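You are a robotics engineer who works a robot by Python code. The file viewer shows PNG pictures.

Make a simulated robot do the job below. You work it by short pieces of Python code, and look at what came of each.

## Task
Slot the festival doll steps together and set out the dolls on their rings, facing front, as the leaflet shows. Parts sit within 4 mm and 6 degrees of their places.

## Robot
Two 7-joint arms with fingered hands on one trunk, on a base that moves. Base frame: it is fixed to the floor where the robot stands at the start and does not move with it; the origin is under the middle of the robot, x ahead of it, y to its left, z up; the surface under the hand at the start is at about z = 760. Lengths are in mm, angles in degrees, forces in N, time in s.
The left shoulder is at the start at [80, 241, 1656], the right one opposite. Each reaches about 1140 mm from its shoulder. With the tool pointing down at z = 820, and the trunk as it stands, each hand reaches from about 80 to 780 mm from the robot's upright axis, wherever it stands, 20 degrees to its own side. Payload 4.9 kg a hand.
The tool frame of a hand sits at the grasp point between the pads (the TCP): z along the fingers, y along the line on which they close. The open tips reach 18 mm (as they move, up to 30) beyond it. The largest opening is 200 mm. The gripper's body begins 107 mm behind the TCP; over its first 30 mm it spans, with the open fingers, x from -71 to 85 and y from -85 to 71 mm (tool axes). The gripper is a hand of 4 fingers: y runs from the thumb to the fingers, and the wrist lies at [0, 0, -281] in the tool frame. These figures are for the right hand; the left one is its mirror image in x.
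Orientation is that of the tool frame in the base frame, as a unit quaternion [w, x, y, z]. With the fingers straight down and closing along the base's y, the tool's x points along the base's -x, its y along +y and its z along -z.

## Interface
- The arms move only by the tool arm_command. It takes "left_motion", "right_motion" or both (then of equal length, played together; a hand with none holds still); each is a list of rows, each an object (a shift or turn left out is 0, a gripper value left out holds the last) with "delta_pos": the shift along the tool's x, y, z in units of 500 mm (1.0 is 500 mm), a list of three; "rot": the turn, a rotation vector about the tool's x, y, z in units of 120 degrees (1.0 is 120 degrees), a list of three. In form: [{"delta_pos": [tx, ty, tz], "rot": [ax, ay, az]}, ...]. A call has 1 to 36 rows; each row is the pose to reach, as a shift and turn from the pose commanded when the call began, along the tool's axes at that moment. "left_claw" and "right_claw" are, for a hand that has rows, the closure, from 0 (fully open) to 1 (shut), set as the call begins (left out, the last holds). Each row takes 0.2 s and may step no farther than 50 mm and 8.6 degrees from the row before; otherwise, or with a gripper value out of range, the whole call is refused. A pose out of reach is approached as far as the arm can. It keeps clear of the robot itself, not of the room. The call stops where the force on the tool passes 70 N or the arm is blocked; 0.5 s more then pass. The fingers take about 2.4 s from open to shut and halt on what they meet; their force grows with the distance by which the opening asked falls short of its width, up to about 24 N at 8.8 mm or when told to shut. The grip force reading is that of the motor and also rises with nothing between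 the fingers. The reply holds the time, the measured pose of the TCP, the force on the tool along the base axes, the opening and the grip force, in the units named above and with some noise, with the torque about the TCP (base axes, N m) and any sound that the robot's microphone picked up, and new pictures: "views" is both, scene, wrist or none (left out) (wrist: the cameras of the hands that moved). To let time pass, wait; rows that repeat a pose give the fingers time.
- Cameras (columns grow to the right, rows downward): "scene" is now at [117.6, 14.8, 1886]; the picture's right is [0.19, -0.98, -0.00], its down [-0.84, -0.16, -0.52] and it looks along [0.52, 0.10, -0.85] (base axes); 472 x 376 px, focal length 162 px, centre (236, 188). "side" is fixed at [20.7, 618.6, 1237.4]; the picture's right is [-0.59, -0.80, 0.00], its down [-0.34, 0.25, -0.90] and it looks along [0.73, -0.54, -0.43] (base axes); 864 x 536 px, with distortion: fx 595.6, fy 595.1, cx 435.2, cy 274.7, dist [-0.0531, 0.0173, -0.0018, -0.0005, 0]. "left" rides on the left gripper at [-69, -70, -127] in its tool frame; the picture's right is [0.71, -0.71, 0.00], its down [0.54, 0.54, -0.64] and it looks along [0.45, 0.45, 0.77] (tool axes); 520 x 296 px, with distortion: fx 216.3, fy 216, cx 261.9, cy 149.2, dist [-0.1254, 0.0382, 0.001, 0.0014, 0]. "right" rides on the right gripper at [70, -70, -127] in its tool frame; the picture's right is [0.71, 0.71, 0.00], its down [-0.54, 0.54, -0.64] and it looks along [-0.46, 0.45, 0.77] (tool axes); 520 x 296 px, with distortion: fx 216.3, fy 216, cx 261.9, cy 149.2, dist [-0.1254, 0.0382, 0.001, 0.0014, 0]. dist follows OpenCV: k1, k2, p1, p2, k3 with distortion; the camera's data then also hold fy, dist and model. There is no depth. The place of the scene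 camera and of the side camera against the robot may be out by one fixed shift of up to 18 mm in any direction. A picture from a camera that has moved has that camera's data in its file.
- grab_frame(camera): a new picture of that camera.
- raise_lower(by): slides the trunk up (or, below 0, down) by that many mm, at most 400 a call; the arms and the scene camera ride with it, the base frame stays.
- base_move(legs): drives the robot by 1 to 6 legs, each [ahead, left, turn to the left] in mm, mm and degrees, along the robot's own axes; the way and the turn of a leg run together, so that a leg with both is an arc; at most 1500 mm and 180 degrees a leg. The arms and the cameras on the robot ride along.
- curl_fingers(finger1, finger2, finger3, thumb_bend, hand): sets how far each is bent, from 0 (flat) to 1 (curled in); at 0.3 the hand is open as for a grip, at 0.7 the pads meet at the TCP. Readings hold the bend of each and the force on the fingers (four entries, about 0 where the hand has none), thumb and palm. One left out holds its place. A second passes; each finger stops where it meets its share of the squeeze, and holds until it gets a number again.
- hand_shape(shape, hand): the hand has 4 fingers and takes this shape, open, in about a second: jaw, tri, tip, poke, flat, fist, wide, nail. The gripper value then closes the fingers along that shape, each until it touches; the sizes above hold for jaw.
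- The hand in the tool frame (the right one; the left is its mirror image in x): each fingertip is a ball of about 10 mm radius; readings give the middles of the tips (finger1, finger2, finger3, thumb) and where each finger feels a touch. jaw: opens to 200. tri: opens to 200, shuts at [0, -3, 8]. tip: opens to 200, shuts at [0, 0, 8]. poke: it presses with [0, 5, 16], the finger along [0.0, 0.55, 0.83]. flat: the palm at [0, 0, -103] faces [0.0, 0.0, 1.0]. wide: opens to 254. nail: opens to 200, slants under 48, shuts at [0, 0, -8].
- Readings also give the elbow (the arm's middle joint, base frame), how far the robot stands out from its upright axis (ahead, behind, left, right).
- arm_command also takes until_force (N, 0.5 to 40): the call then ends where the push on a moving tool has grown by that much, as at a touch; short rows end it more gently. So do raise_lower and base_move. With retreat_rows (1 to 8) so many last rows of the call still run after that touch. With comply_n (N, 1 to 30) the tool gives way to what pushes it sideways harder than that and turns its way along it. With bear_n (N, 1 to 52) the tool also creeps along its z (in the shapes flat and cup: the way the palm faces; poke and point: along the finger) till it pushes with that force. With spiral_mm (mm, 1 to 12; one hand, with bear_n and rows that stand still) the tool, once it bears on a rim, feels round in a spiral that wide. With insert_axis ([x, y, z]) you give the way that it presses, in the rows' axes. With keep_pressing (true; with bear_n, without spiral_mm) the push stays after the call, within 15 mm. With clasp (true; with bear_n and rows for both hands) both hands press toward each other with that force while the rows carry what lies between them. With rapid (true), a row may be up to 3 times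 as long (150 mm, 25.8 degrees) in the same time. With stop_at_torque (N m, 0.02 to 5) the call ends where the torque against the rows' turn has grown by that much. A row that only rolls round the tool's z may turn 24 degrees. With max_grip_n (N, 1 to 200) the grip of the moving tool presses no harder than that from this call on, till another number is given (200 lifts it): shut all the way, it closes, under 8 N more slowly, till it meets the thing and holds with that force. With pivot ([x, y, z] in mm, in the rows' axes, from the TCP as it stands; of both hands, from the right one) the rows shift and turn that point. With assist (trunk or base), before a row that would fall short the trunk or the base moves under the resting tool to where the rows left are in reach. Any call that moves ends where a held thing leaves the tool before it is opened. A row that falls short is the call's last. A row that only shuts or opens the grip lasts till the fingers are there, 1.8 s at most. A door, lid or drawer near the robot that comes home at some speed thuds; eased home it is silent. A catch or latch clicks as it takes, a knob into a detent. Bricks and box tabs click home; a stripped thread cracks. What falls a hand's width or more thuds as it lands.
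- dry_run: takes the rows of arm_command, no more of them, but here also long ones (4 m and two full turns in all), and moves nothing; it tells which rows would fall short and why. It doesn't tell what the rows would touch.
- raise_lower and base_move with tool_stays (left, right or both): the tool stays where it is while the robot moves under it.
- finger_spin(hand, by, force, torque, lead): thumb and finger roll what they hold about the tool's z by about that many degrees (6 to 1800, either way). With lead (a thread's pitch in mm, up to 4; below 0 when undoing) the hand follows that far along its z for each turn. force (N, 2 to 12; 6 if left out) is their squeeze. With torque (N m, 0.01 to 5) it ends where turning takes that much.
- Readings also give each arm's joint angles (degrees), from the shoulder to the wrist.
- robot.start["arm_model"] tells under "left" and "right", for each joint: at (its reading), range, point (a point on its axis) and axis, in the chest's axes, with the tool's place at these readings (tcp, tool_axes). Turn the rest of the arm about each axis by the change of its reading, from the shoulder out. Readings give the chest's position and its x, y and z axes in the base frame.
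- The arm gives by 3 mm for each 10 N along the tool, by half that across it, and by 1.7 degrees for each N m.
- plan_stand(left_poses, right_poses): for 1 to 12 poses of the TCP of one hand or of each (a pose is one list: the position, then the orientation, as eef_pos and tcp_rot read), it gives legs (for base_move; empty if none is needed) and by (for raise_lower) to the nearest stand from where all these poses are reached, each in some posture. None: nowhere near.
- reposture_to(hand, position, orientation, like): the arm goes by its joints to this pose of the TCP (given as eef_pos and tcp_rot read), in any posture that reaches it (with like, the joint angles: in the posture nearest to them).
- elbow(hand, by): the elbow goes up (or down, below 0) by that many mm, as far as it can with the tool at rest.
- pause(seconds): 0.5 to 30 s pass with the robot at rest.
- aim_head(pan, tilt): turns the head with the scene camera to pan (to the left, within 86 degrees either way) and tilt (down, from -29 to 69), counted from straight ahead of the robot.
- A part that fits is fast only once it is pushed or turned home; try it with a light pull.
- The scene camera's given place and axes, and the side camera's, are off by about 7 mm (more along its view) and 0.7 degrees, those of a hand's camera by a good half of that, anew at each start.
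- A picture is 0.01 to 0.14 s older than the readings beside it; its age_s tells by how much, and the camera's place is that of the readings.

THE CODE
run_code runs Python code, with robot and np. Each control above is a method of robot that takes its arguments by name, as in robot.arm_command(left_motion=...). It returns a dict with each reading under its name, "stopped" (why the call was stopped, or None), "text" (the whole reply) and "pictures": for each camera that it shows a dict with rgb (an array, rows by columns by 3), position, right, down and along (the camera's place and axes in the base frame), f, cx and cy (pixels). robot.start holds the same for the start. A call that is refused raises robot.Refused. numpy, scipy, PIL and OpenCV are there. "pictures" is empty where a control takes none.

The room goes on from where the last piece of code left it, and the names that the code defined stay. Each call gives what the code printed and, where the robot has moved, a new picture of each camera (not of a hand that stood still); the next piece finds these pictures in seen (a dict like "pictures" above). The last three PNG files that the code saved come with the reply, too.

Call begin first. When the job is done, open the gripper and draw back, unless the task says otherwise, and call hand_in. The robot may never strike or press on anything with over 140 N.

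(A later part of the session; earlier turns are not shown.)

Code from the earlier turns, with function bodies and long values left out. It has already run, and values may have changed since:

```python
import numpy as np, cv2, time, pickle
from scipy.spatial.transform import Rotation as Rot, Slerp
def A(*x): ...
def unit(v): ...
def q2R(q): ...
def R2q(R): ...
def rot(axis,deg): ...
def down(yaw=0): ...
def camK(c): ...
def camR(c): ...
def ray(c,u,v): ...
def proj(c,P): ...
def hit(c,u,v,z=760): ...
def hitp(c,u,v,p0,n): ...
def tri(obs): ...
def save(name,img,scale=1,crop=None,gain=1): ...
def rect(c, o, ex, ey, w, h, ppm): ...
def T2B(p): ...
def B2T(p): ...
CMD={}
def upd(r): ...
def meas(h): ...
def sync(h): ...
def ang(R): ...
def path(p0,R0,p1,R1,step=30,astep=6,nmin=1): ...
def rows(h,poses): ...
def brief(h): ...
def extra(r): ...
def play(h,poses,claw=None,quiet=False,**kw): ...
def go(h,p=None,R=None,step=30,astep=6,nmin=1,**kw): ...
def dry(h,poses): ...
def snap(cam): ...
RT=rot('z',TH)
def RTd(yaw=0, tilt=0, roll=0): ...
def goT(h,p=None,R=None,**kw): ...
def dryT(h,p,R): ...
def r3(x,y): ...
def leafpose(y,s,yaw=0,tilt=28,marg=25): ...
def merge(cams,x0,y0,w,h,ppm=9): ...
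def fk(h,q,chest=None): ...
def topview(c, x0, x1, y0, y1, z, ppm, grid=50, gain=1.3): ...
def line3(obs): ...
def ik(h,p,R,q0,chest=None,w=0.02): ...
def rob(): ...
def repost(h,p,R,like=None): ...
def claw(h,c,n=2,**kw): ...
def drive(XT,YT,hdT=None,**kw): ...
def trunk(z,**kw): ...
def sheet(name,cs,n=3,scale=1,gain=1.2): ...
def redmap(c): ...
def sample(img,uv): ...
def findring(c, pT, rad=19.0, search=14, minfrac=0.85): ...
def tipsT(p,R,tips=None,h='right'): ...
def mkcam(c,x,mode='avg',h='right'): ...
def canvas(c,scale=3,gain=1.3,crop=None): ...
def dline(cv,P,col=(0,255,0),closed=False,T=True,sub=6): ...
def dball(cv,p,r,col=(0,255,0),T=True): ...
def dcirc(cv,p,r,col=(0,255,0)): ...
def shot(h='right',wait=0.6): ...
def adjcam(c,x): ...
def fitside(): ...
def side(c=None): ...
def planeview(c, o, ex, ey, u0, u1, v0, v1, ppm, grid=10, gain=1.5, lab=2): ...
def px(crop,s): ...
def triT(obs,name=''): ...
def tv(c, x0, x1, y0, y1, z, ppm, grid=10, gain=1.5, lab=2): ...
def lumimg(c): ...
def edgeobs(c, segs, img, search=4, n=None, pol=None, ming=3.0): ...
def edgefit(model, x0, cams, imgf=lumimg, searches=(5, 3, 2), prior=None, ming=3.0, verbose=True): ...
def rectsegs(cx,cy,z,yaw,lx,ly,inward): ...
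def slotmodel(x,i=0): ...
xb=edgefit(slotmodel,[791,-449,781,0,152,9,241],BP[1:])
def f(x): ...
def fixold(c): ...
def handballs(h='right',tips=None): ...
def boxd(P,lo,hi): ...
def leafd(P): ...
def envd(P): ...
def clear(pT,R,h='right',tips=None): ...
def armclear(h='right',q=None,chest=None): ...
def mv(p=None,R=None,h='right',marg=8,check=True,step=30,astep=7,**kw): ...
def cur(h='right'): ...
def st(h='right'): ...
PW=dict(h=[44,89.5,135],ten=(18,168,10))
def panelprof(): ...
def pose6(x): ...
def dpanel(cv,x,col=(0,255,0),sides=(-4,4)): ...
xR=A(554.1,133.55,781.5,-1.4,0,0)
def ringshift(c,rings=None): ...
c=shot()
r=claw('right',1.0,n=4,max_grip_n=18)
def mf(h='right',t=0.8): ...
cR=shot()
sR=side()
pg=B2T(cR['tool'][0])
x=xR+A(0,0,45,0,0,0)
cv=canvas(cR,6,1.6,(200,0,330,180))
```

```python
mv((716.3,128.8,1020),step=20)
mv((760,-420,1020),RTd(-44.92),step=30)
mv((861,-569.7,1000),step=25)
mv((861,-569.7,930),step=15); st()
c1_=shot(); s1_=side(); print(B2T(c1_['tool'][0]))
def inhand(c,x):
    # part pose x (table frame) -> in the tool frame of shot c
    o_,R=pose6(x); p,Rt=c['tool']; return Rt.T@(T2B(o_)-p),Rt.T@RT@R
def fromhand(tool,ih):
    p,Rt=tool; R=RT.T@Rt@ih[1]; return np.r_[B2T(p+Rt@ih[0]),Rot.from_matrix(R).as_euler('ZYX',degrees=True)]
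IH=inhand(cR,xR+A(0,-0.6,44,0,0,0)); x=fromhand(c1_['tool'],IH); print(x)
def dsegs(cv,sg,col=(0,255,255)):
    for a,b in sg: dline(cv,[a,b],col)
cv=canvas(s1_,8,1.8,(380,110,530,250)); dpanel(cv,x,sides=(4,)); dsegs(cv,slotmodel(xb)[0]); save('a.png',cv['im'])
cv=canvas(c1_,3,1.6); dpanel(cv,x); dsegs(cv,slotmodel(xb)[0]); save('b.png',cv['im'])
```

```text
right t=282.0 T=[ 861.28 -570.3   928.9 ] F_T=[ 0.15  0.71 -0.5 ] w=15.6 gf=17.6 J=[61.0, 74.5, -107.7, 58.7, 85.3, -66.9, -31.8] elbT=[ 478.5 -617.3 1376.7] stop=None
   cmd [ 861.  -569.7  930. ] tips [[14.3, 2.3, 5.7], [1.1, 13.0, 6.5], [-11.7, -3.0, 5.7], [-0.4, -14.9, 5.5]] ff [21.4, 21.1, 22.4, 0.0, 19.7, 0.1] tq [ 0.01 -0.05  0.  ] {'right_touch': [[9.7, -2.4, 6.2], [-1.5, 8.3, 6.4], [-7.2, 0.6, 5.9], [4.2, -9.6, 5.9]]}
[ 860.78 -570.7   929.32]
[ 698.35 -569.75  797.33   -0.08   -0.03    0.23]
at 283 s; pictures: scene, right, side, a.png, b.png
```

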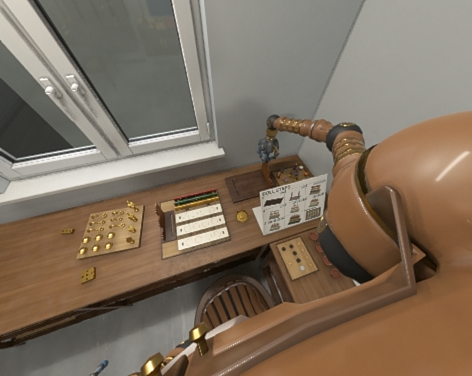

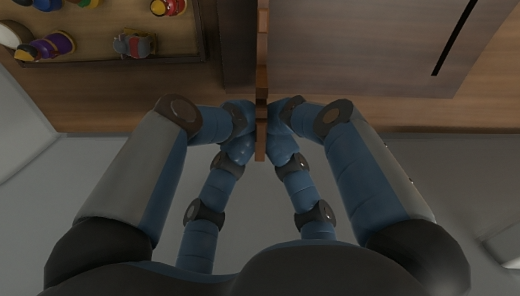

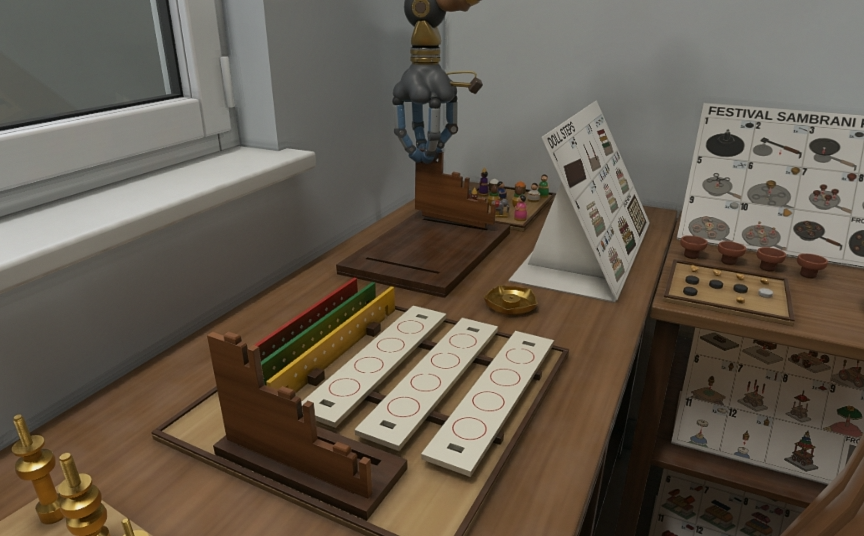

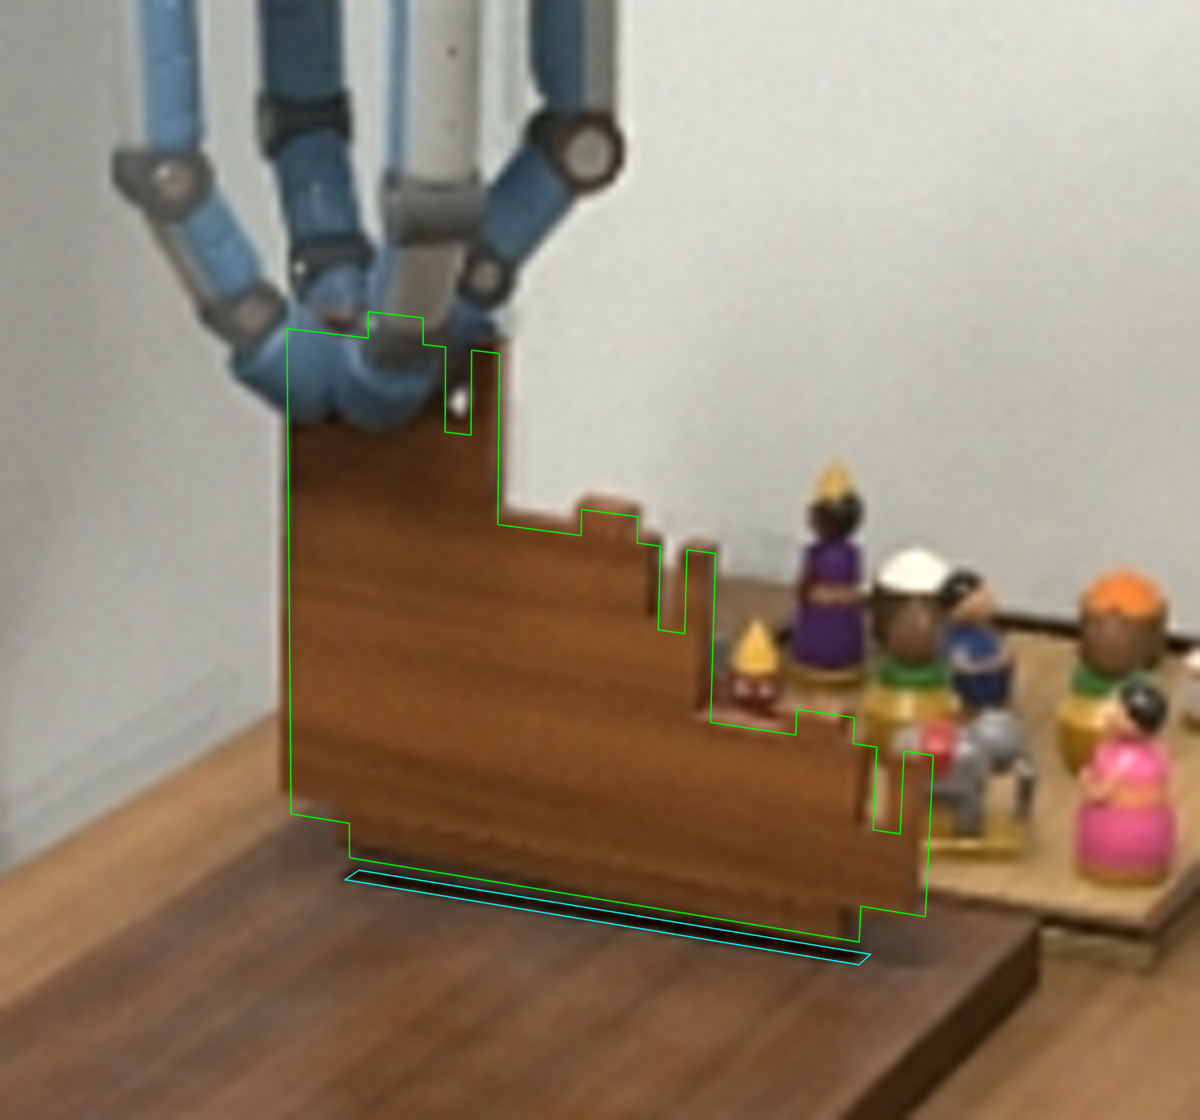

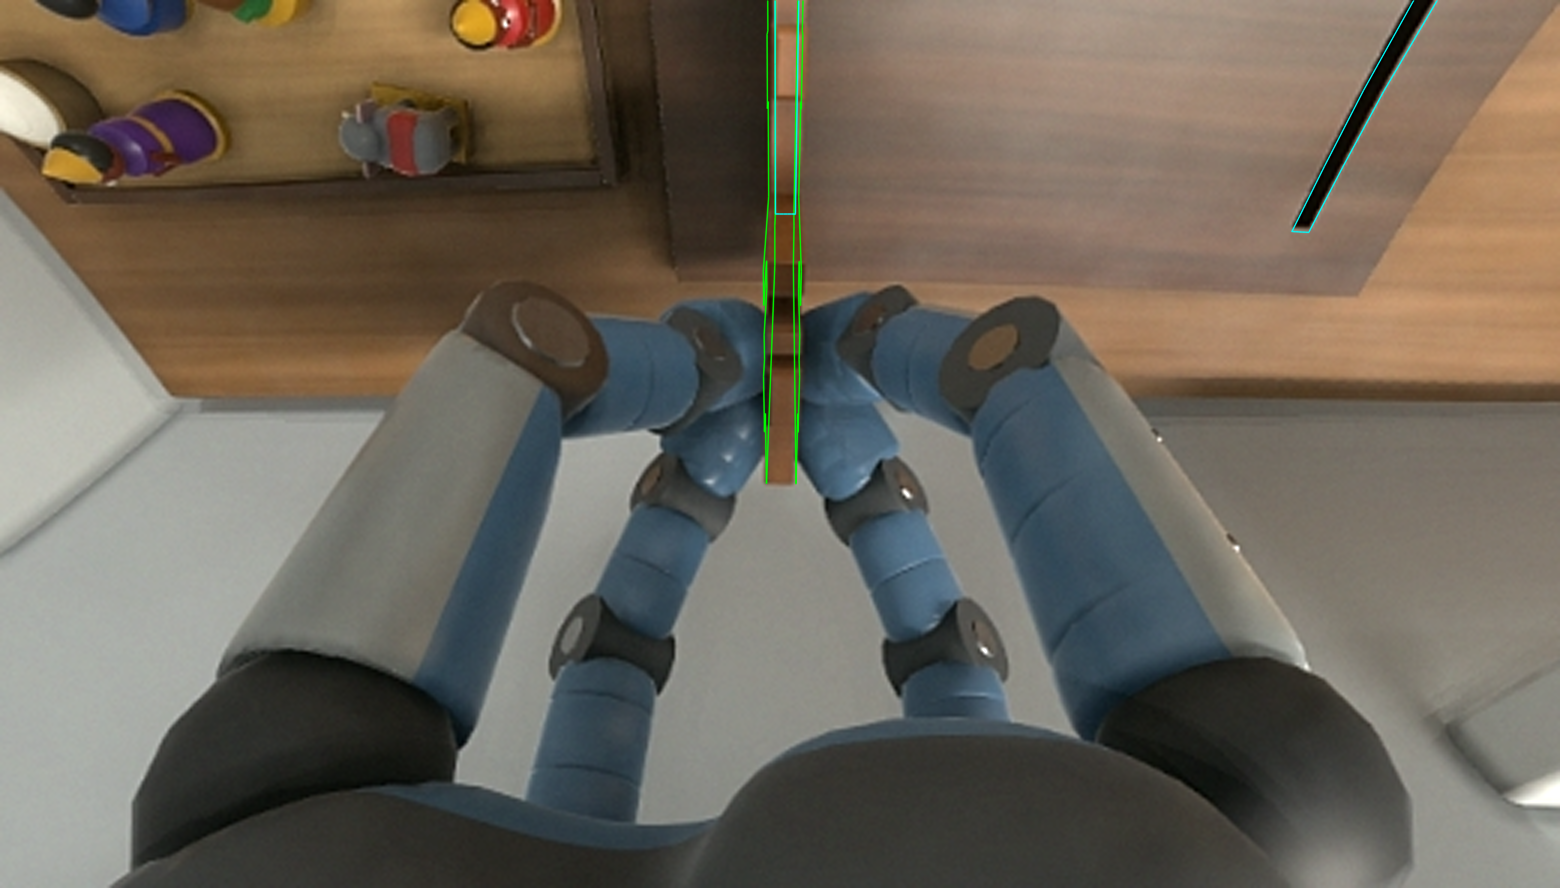

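```python
def sideb(c=None):
    d=side(c); d['position']=d['position']+T2B([-2.2,0,0]); return d
def panelsegs(x,i=0,which='side'):
    o_,R=pose6(x); sg=[];pl=[]; a,b,d=PW['ten']; H=PW['h']
    def add(u0,w0,u1,w1,v,n): sg.append((o_+R@A(u0,v,w0),o_+R@A(u1,v,w1))); pl.append(None)
    add(186,0,186,100,4,None); add(0,0,0,44,-4,None); add(62,52,62,89,-4,None); add(124,92,124,130,-4,None)
    add(100,89.5,122,89.5,-4,None); add(170,0,186,0,4,None); add(a,-d,b,-d,4,None); add(b,-d,b,0,4,None)
    return sg,pl
sB=sideb(snap('side')); sB['rgb']=np.mean([snap('side')['rgb'] for i in range(4)],0).astype(np.uint8)
xs=edgefit(lambda v,i:panelsegs([v[0],x[1],v[1],x[3],v[2],x[5]]),[x[0],x[2],x[4]],[sB],searches=(2.5,2))
x2=A(xs[0],x[1],xs[1],x[3],xs[2],x[5])
cv=canvas(sB,11,2.0,(405,150,515,240)); dpanel(cv,x2,sides=(4,)); dsegs(cv,slotmodel(xb)[0]); save('a.png',cv['im'])
save('b.png',sB,11,(405,150,515,240),gain=2.4)
edgefit(lambda v,i:(lambda m:(m[0][4:],m[1][4:]))(slotmodel(np.r_[v[:2],xb[2:]])),xb[:2],[c1_])
```

```text
fit [699.89 793.02  -0.83] [(39, 0.22)]
fit [ 789.57 -450.31] [(36, 0.06)]
at 283 s; pictures: a.png, b.png
```

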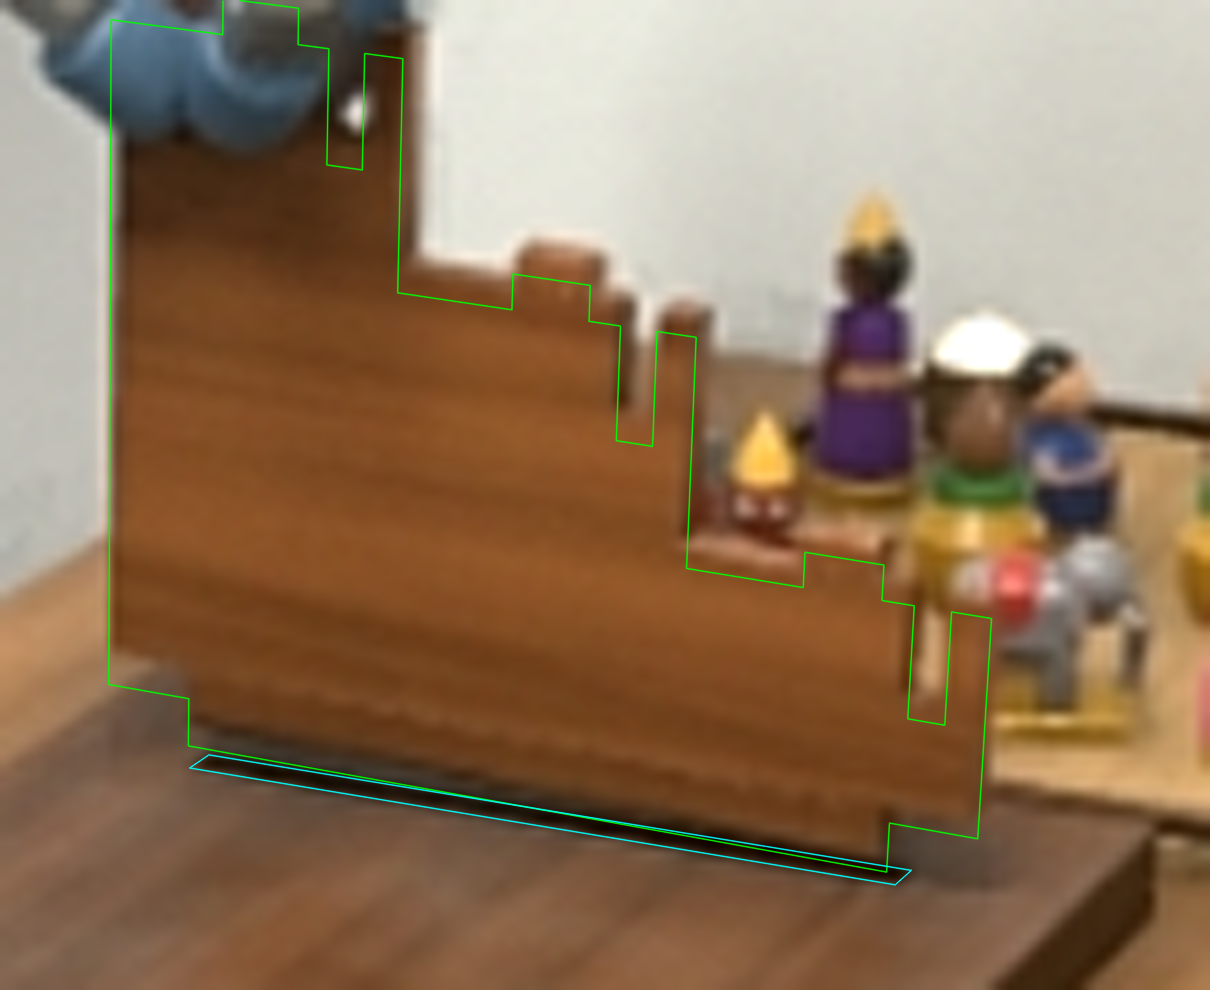

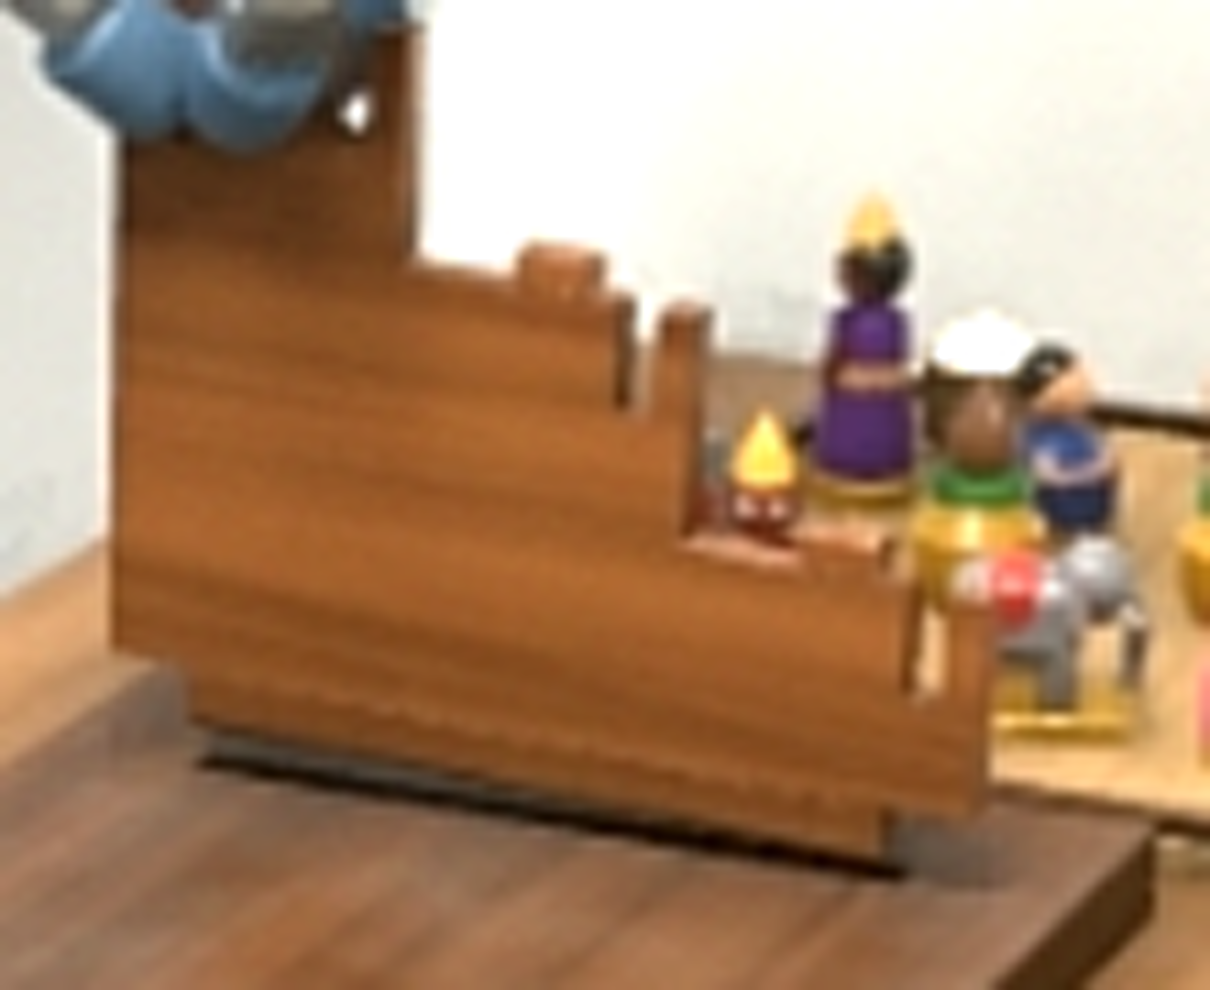

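```python
def sideavg(n=4,f=sideb):
    L=[snap('side') for i in range(n)]; d=f(L[0]); d['rgb']=np.mean([l['rgb'] for l in L],0).astype(np.uint8); return d
mv((861,-569.9,927),RTd(-44.92,-1.3))
c1_=shot(); sB=sideavg(); print(B2T(c1_['tool'][0]),mf())
edgefit(lambda v,i:(lambda m:(m[0][4:],m[1][4:]))(slotmodel(np.r_[v[:2],xb[2:]])),xb[:2],[c1_])
x2=A(698.6,-569.8,797,0.08,0,0)
cv=canvas(sB,11,2.0,(405,150,515,240)); dpanel(cv,x2,sides=(4,)); dsegs(cv,slotmodel(xb)[0]); save('a.png',cv['im'])
save('b.png',sB,11,(405,150,515,240),gain=2.4)
```

```text
[ 862.03 -569.74  927.5 ] [-0.    0.38 -0.77]
fit [ 790.71 -448.91] [(38, 0.11)]
at 285 s; pictures: scene, side, a.png, b.png
```

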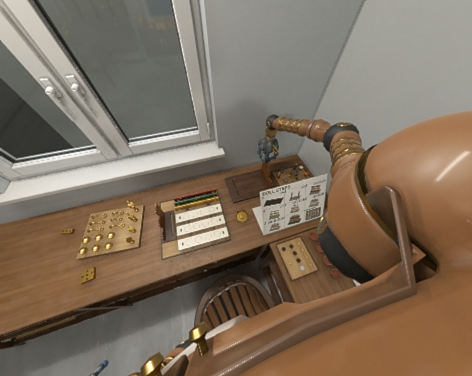

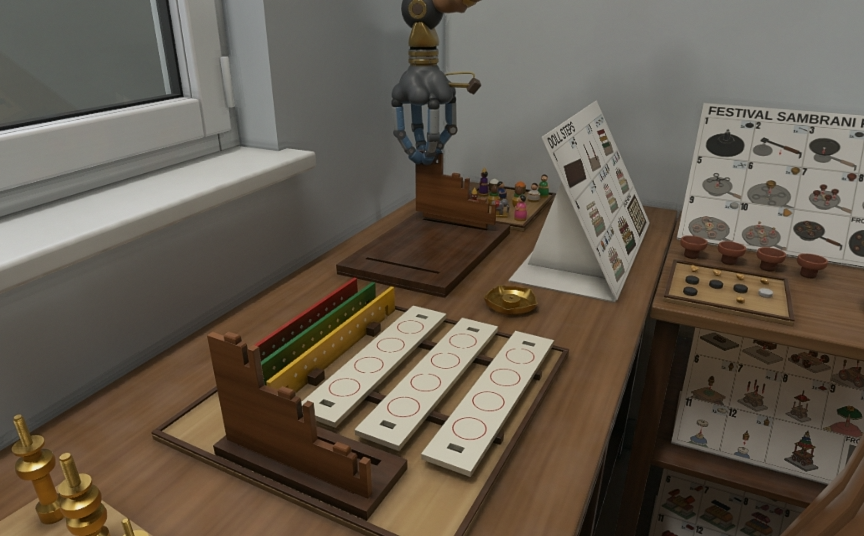

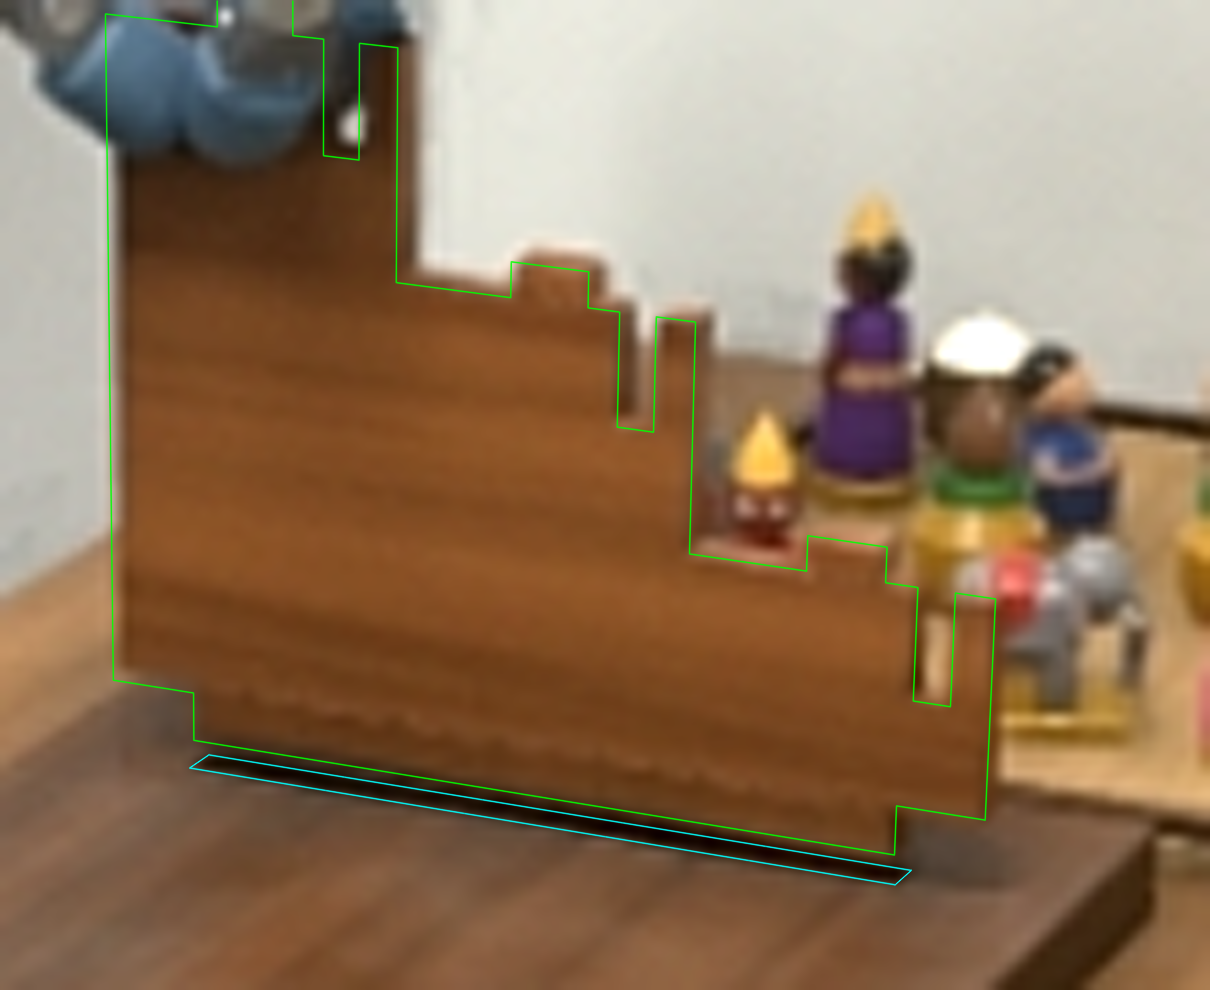

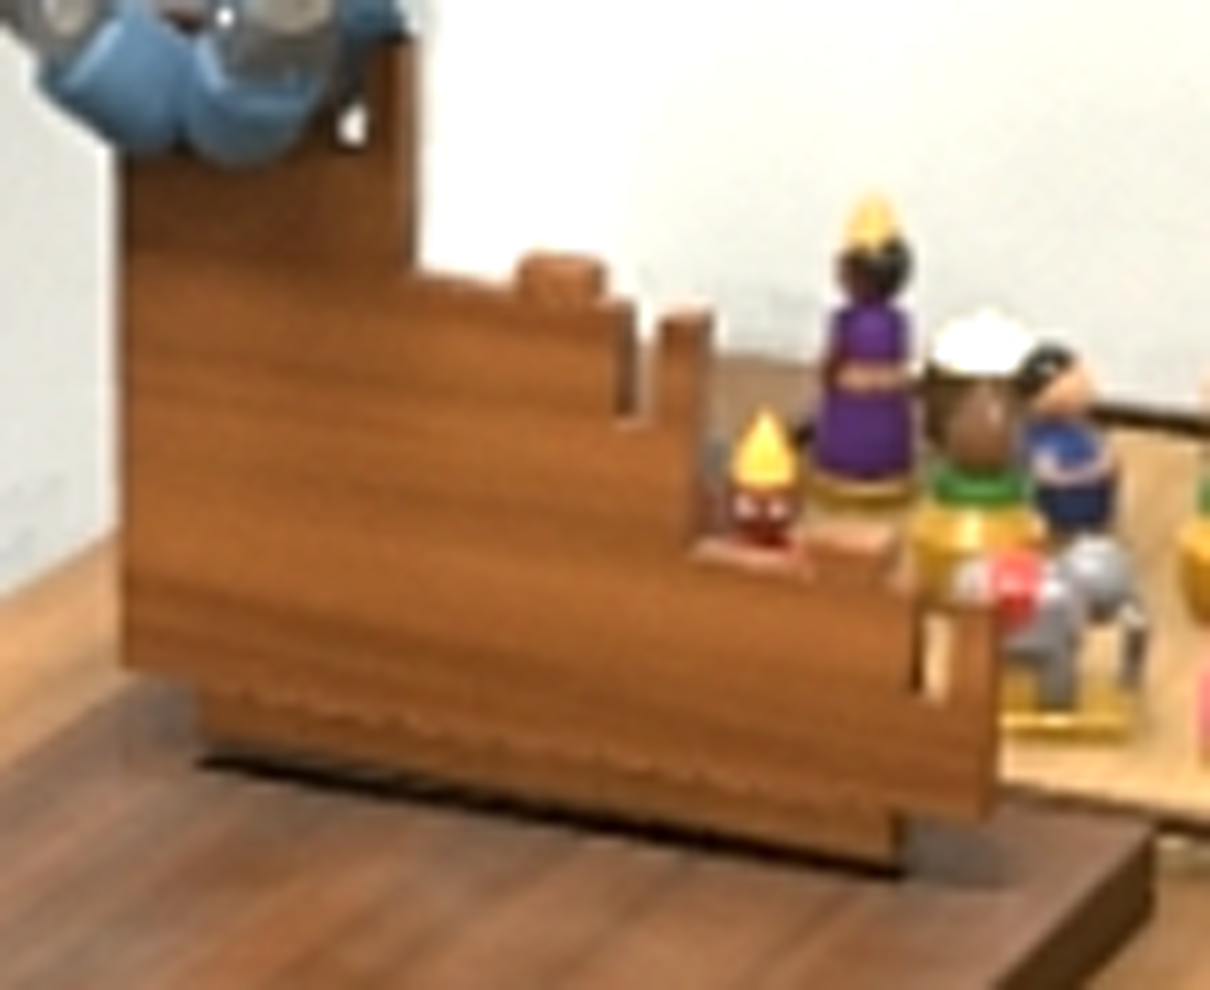

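```python
r=mv((861.3,-569.9,911),step=1.5,until_force=4,quiet=False); print(mf()); st()
sB=sideavg()
x2=A(698.6,-569.8,781.1,0.08,0,0)
cv=canvas(sB,11,2.0,(405,150,515,240)); dpanel(cv,x2,sides=(4,)); save('a.png',cv['im'])
```

```text
> right joints allow a turn about the tool's z of: [210.0, -130.0] | stopped in row 6 (right hand): the force on the tool changed by as much as was asked; the commanded pose now lies on the row's line, as far along as the tool got
  resync e 11.0 0.3
STOPPED stopped in row 6 (right hand): the force on the tool changed by as much as was asked; the commanded pose now lies on the row's line, as far along as the tool got right joints allow a turn about the tool's z of: [210.0, -130.0] | stopped in row 6 (right hand): the force on the tool changed by as much as was asked; the commanded pose now lies on the row's line, as far along as the tool got
[ 0.52  0.05 -0.11]
right t=287.2 T=[ 861.52 -571.11  921.7 ] F_T=[ 0.86  0.34 -1.3 ] w=16.2 gf=18.0 J=[59.7, 73.7, -107.3, 56.0, 85.6, -67.6, -33.1] elbT=[ 486.49 -607.61 1369.4 ] stop=None
   cmd [ 861.52 -571.11  921.9 ] tips [[14.3, 2.3, 5.7], [1.1, 13.0, 6.5], [-11.7, -3.0, 5.7], [-0.6, -14.7, 6.5]] ff [21.5, 21.1, 23.2, 0.0, 18.9, 0.0] tq [-0.05 -0.03 -0.02] {'right_touch': [[9.2, -2.6, 6.9], [-2.2, 8.0, 7.4], [-7.9, 1.4, 5.9], [4.1, -10.1, 6.6]]}
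at 287 s; pictures: scene, right, side, a.png
```

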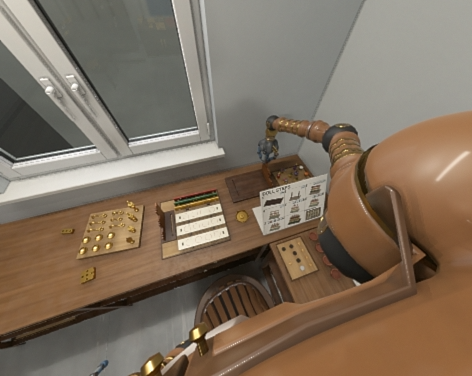

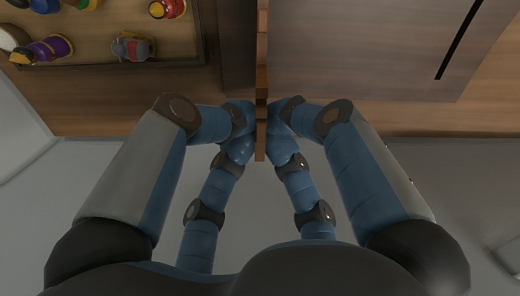

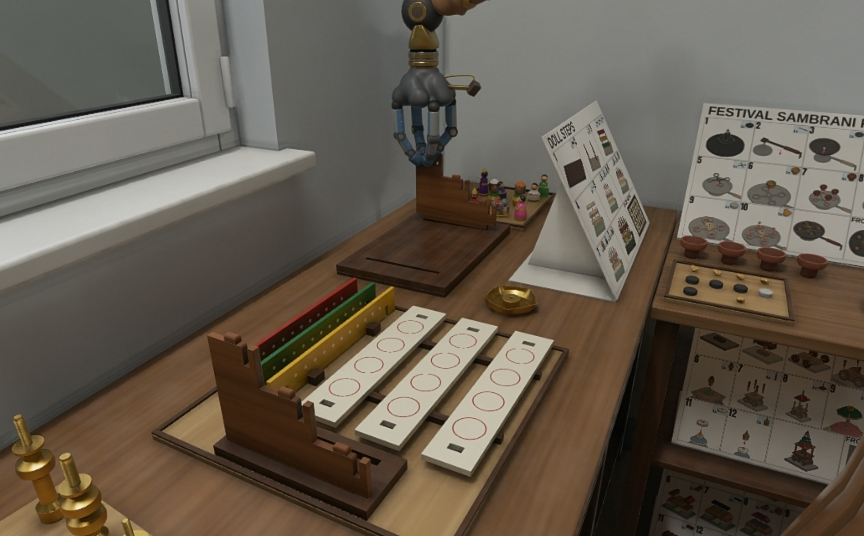

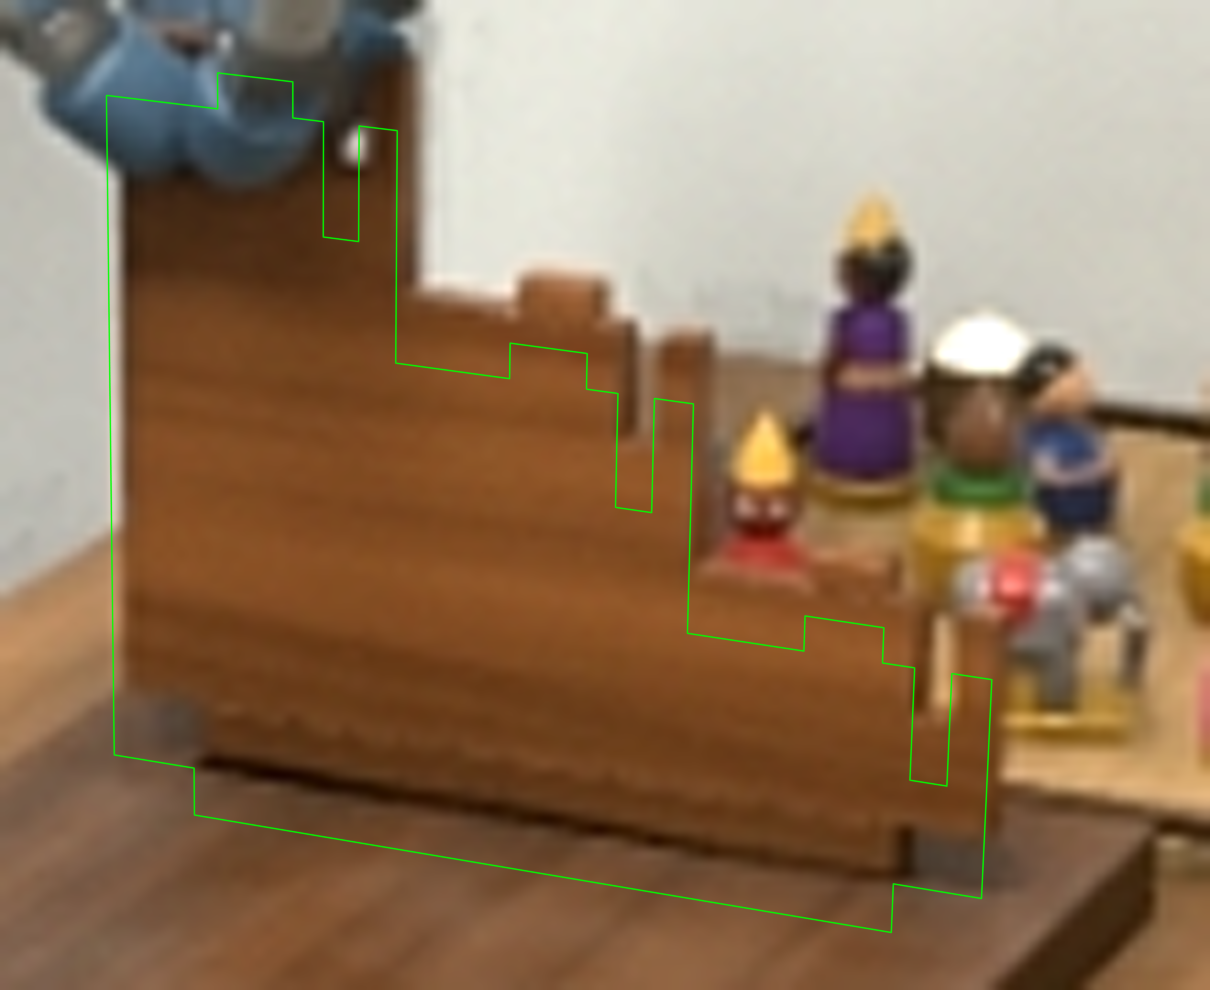

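```python
def probe(pT,R=None,f=4,step=1.5,h='right'):
    # guarded straight move; keeps my own book of the commanded pose
    p0,R0=CMD[h]; p1=T2B(pT); R1=R0 if R is None else R
    ps=path(p0,R0,p1,R1,step,1); assert len(ps)<=36,len(ps)
    r=upd(robot.arm_command(**{h+'_motion':rows(h,ps)},until_force=f))
    ex=extra(r).split('|')[1:]
    if r['stopped']:
        pm=meas(h)[0]; d=unit(p1-p0); t=(pm-p0)@d; k=np.clip(t/np.linalg.norm(p1-p0),0,1)
        CMD[h]=(p0+d*t,R0@Rot.from_rotvec(Rot.from_matrix(R0.T@R1).as_rotvec()*k).as_matrix())
    else: CMD[h]=(p1,R1)
    print('probe','HIT' if r['stopped'] else 'free',B2T(meas(h)[0]),'F',B2T(r[h+'_force']),'tq',B2T(r[h+'_ft_torque']),[e for e in ex if 'stopped in row' not in e])
    return bool(r['stopped'])
CMD['right']=(T2B([861.2,-569.9,921.8]),RTd(-44.92,-1.3))
mv((862.8,-569.9,926),step=3); mf(t=0.5)
probe((862.8,-569.9,910)); print(mf())
sB=sideavg()
cv=canvas(sB,11,2.0,(405,150,515,240)); dpanel(cv,x2,sides=(4,)); save('a.png',cv['im'])
```

```text
probe HIT [ 861.64 -570.04  923.8 ] F [-0.26  0.36  0.2 ] tq [ 0.   -0.06 -0.01] []
[-0.04  0.11  0.37]
at 292 s; pictures: scene, side, a.png
```

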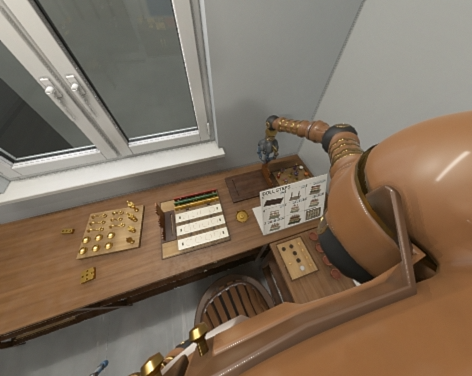

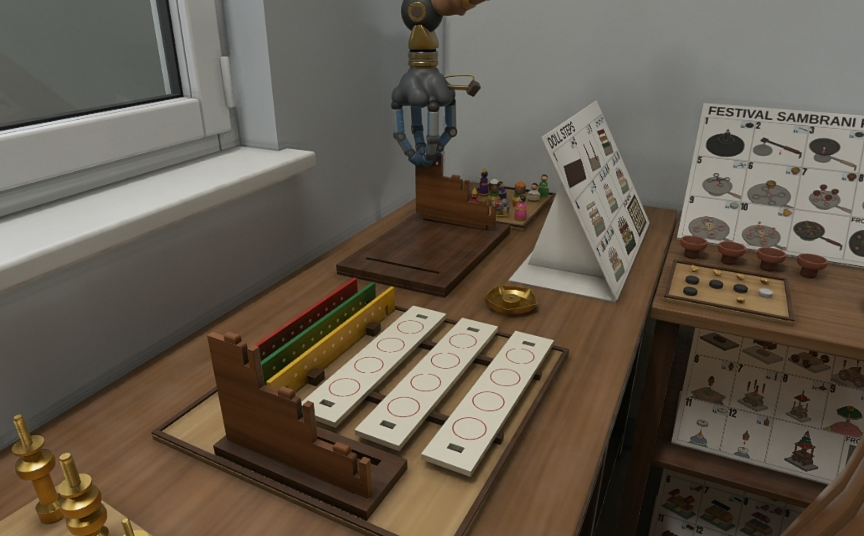

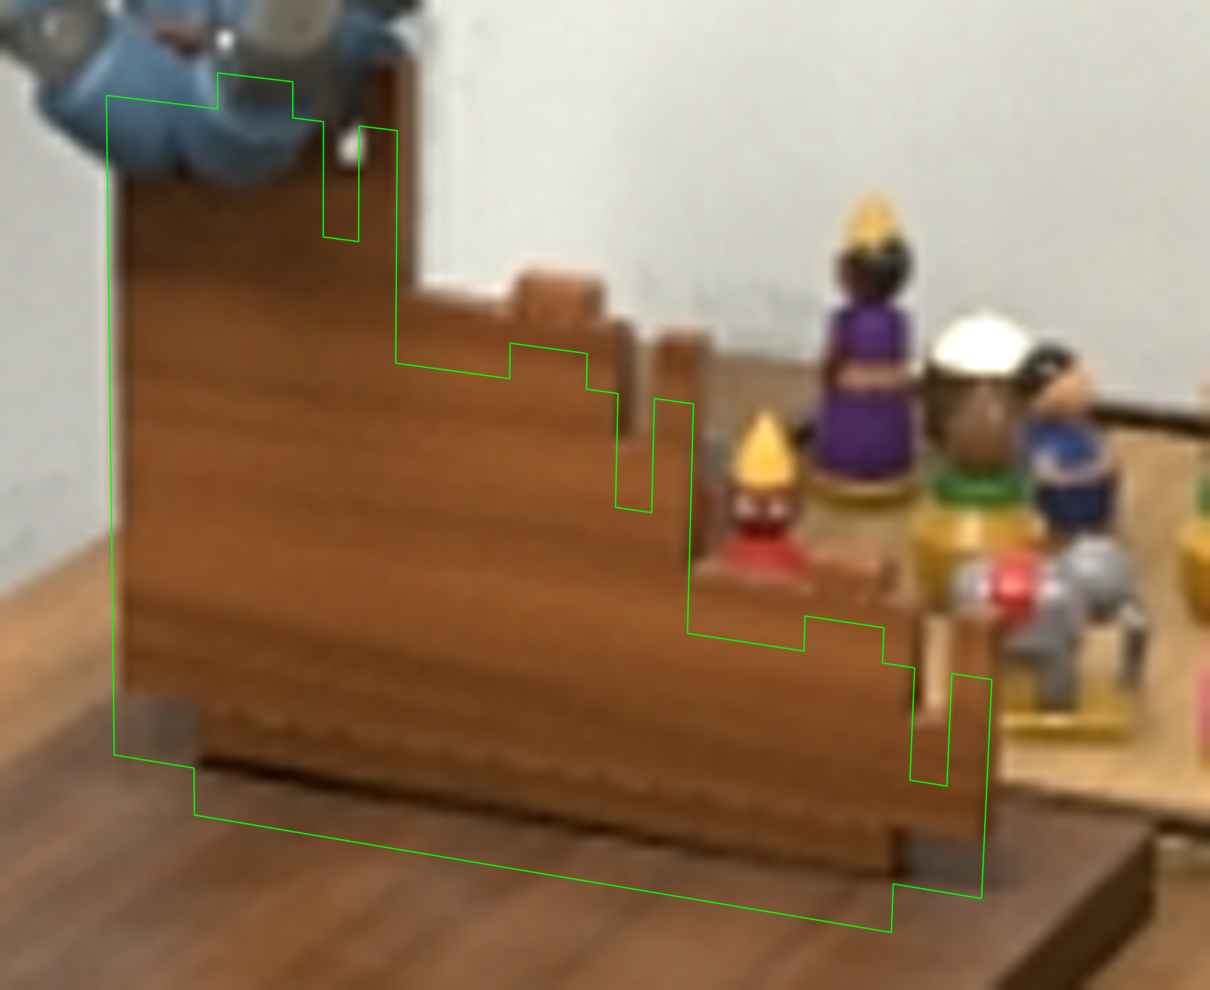

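```python
c1_=shot()
edgefit(lambda v,i:(lambda m:(m[0][4:],m[1][4:]))(slotmodel(np.r_[v[:2],xb[2:]])),xb[:2],[c1_])
x=fromhand(c1_['tool'],IH); print(x)
cv=canvas(c1_,7,2.0,(230,0,295,170)); im0=cv['im'].copy(); dpanel(cv,x); dsegs(cv,slotmodel(xb)[0]); save('b.png',np.hstack([im0,cv['im']]))
for dy in (1.8,3.6):
    mv((*cur()[:2],927),step=3); mv((862.6,-569.9+dy,927)); mf(t=0.5)
    probe((862.6,-569.9+dy,910)); print(dy,mf())
    if cur()[2]<919: break
sB=sideavg()
cv=canvas(sB,11,2.0,(405,150,515,240)); dpanel(cv,x2,sides=(4,)); save('a.png',cv['im'])
```

```text
fit [ 789.94 -449.09] [(38, 0.08)]
[ 696.95 -570.04  794.11   -0.13    0.98    0.1 ]
probe HIT [ 862.31 -568.13  920.3 ] F [-0.36 -0.04  0.2 ] tq [0.01 0.04 0.01] []
1.8 [ 0.    0.01 -0.13]
probe HIT [ 860.62 -566.21  921.6 ] F [-0.62  0.11 -0.8 ] tq [ 0.02  0.01 -0.01] []
3.6 [ 0.49  0.13 -0.96]
at 302 s; pictures: scene, side, b.png, a.png
```

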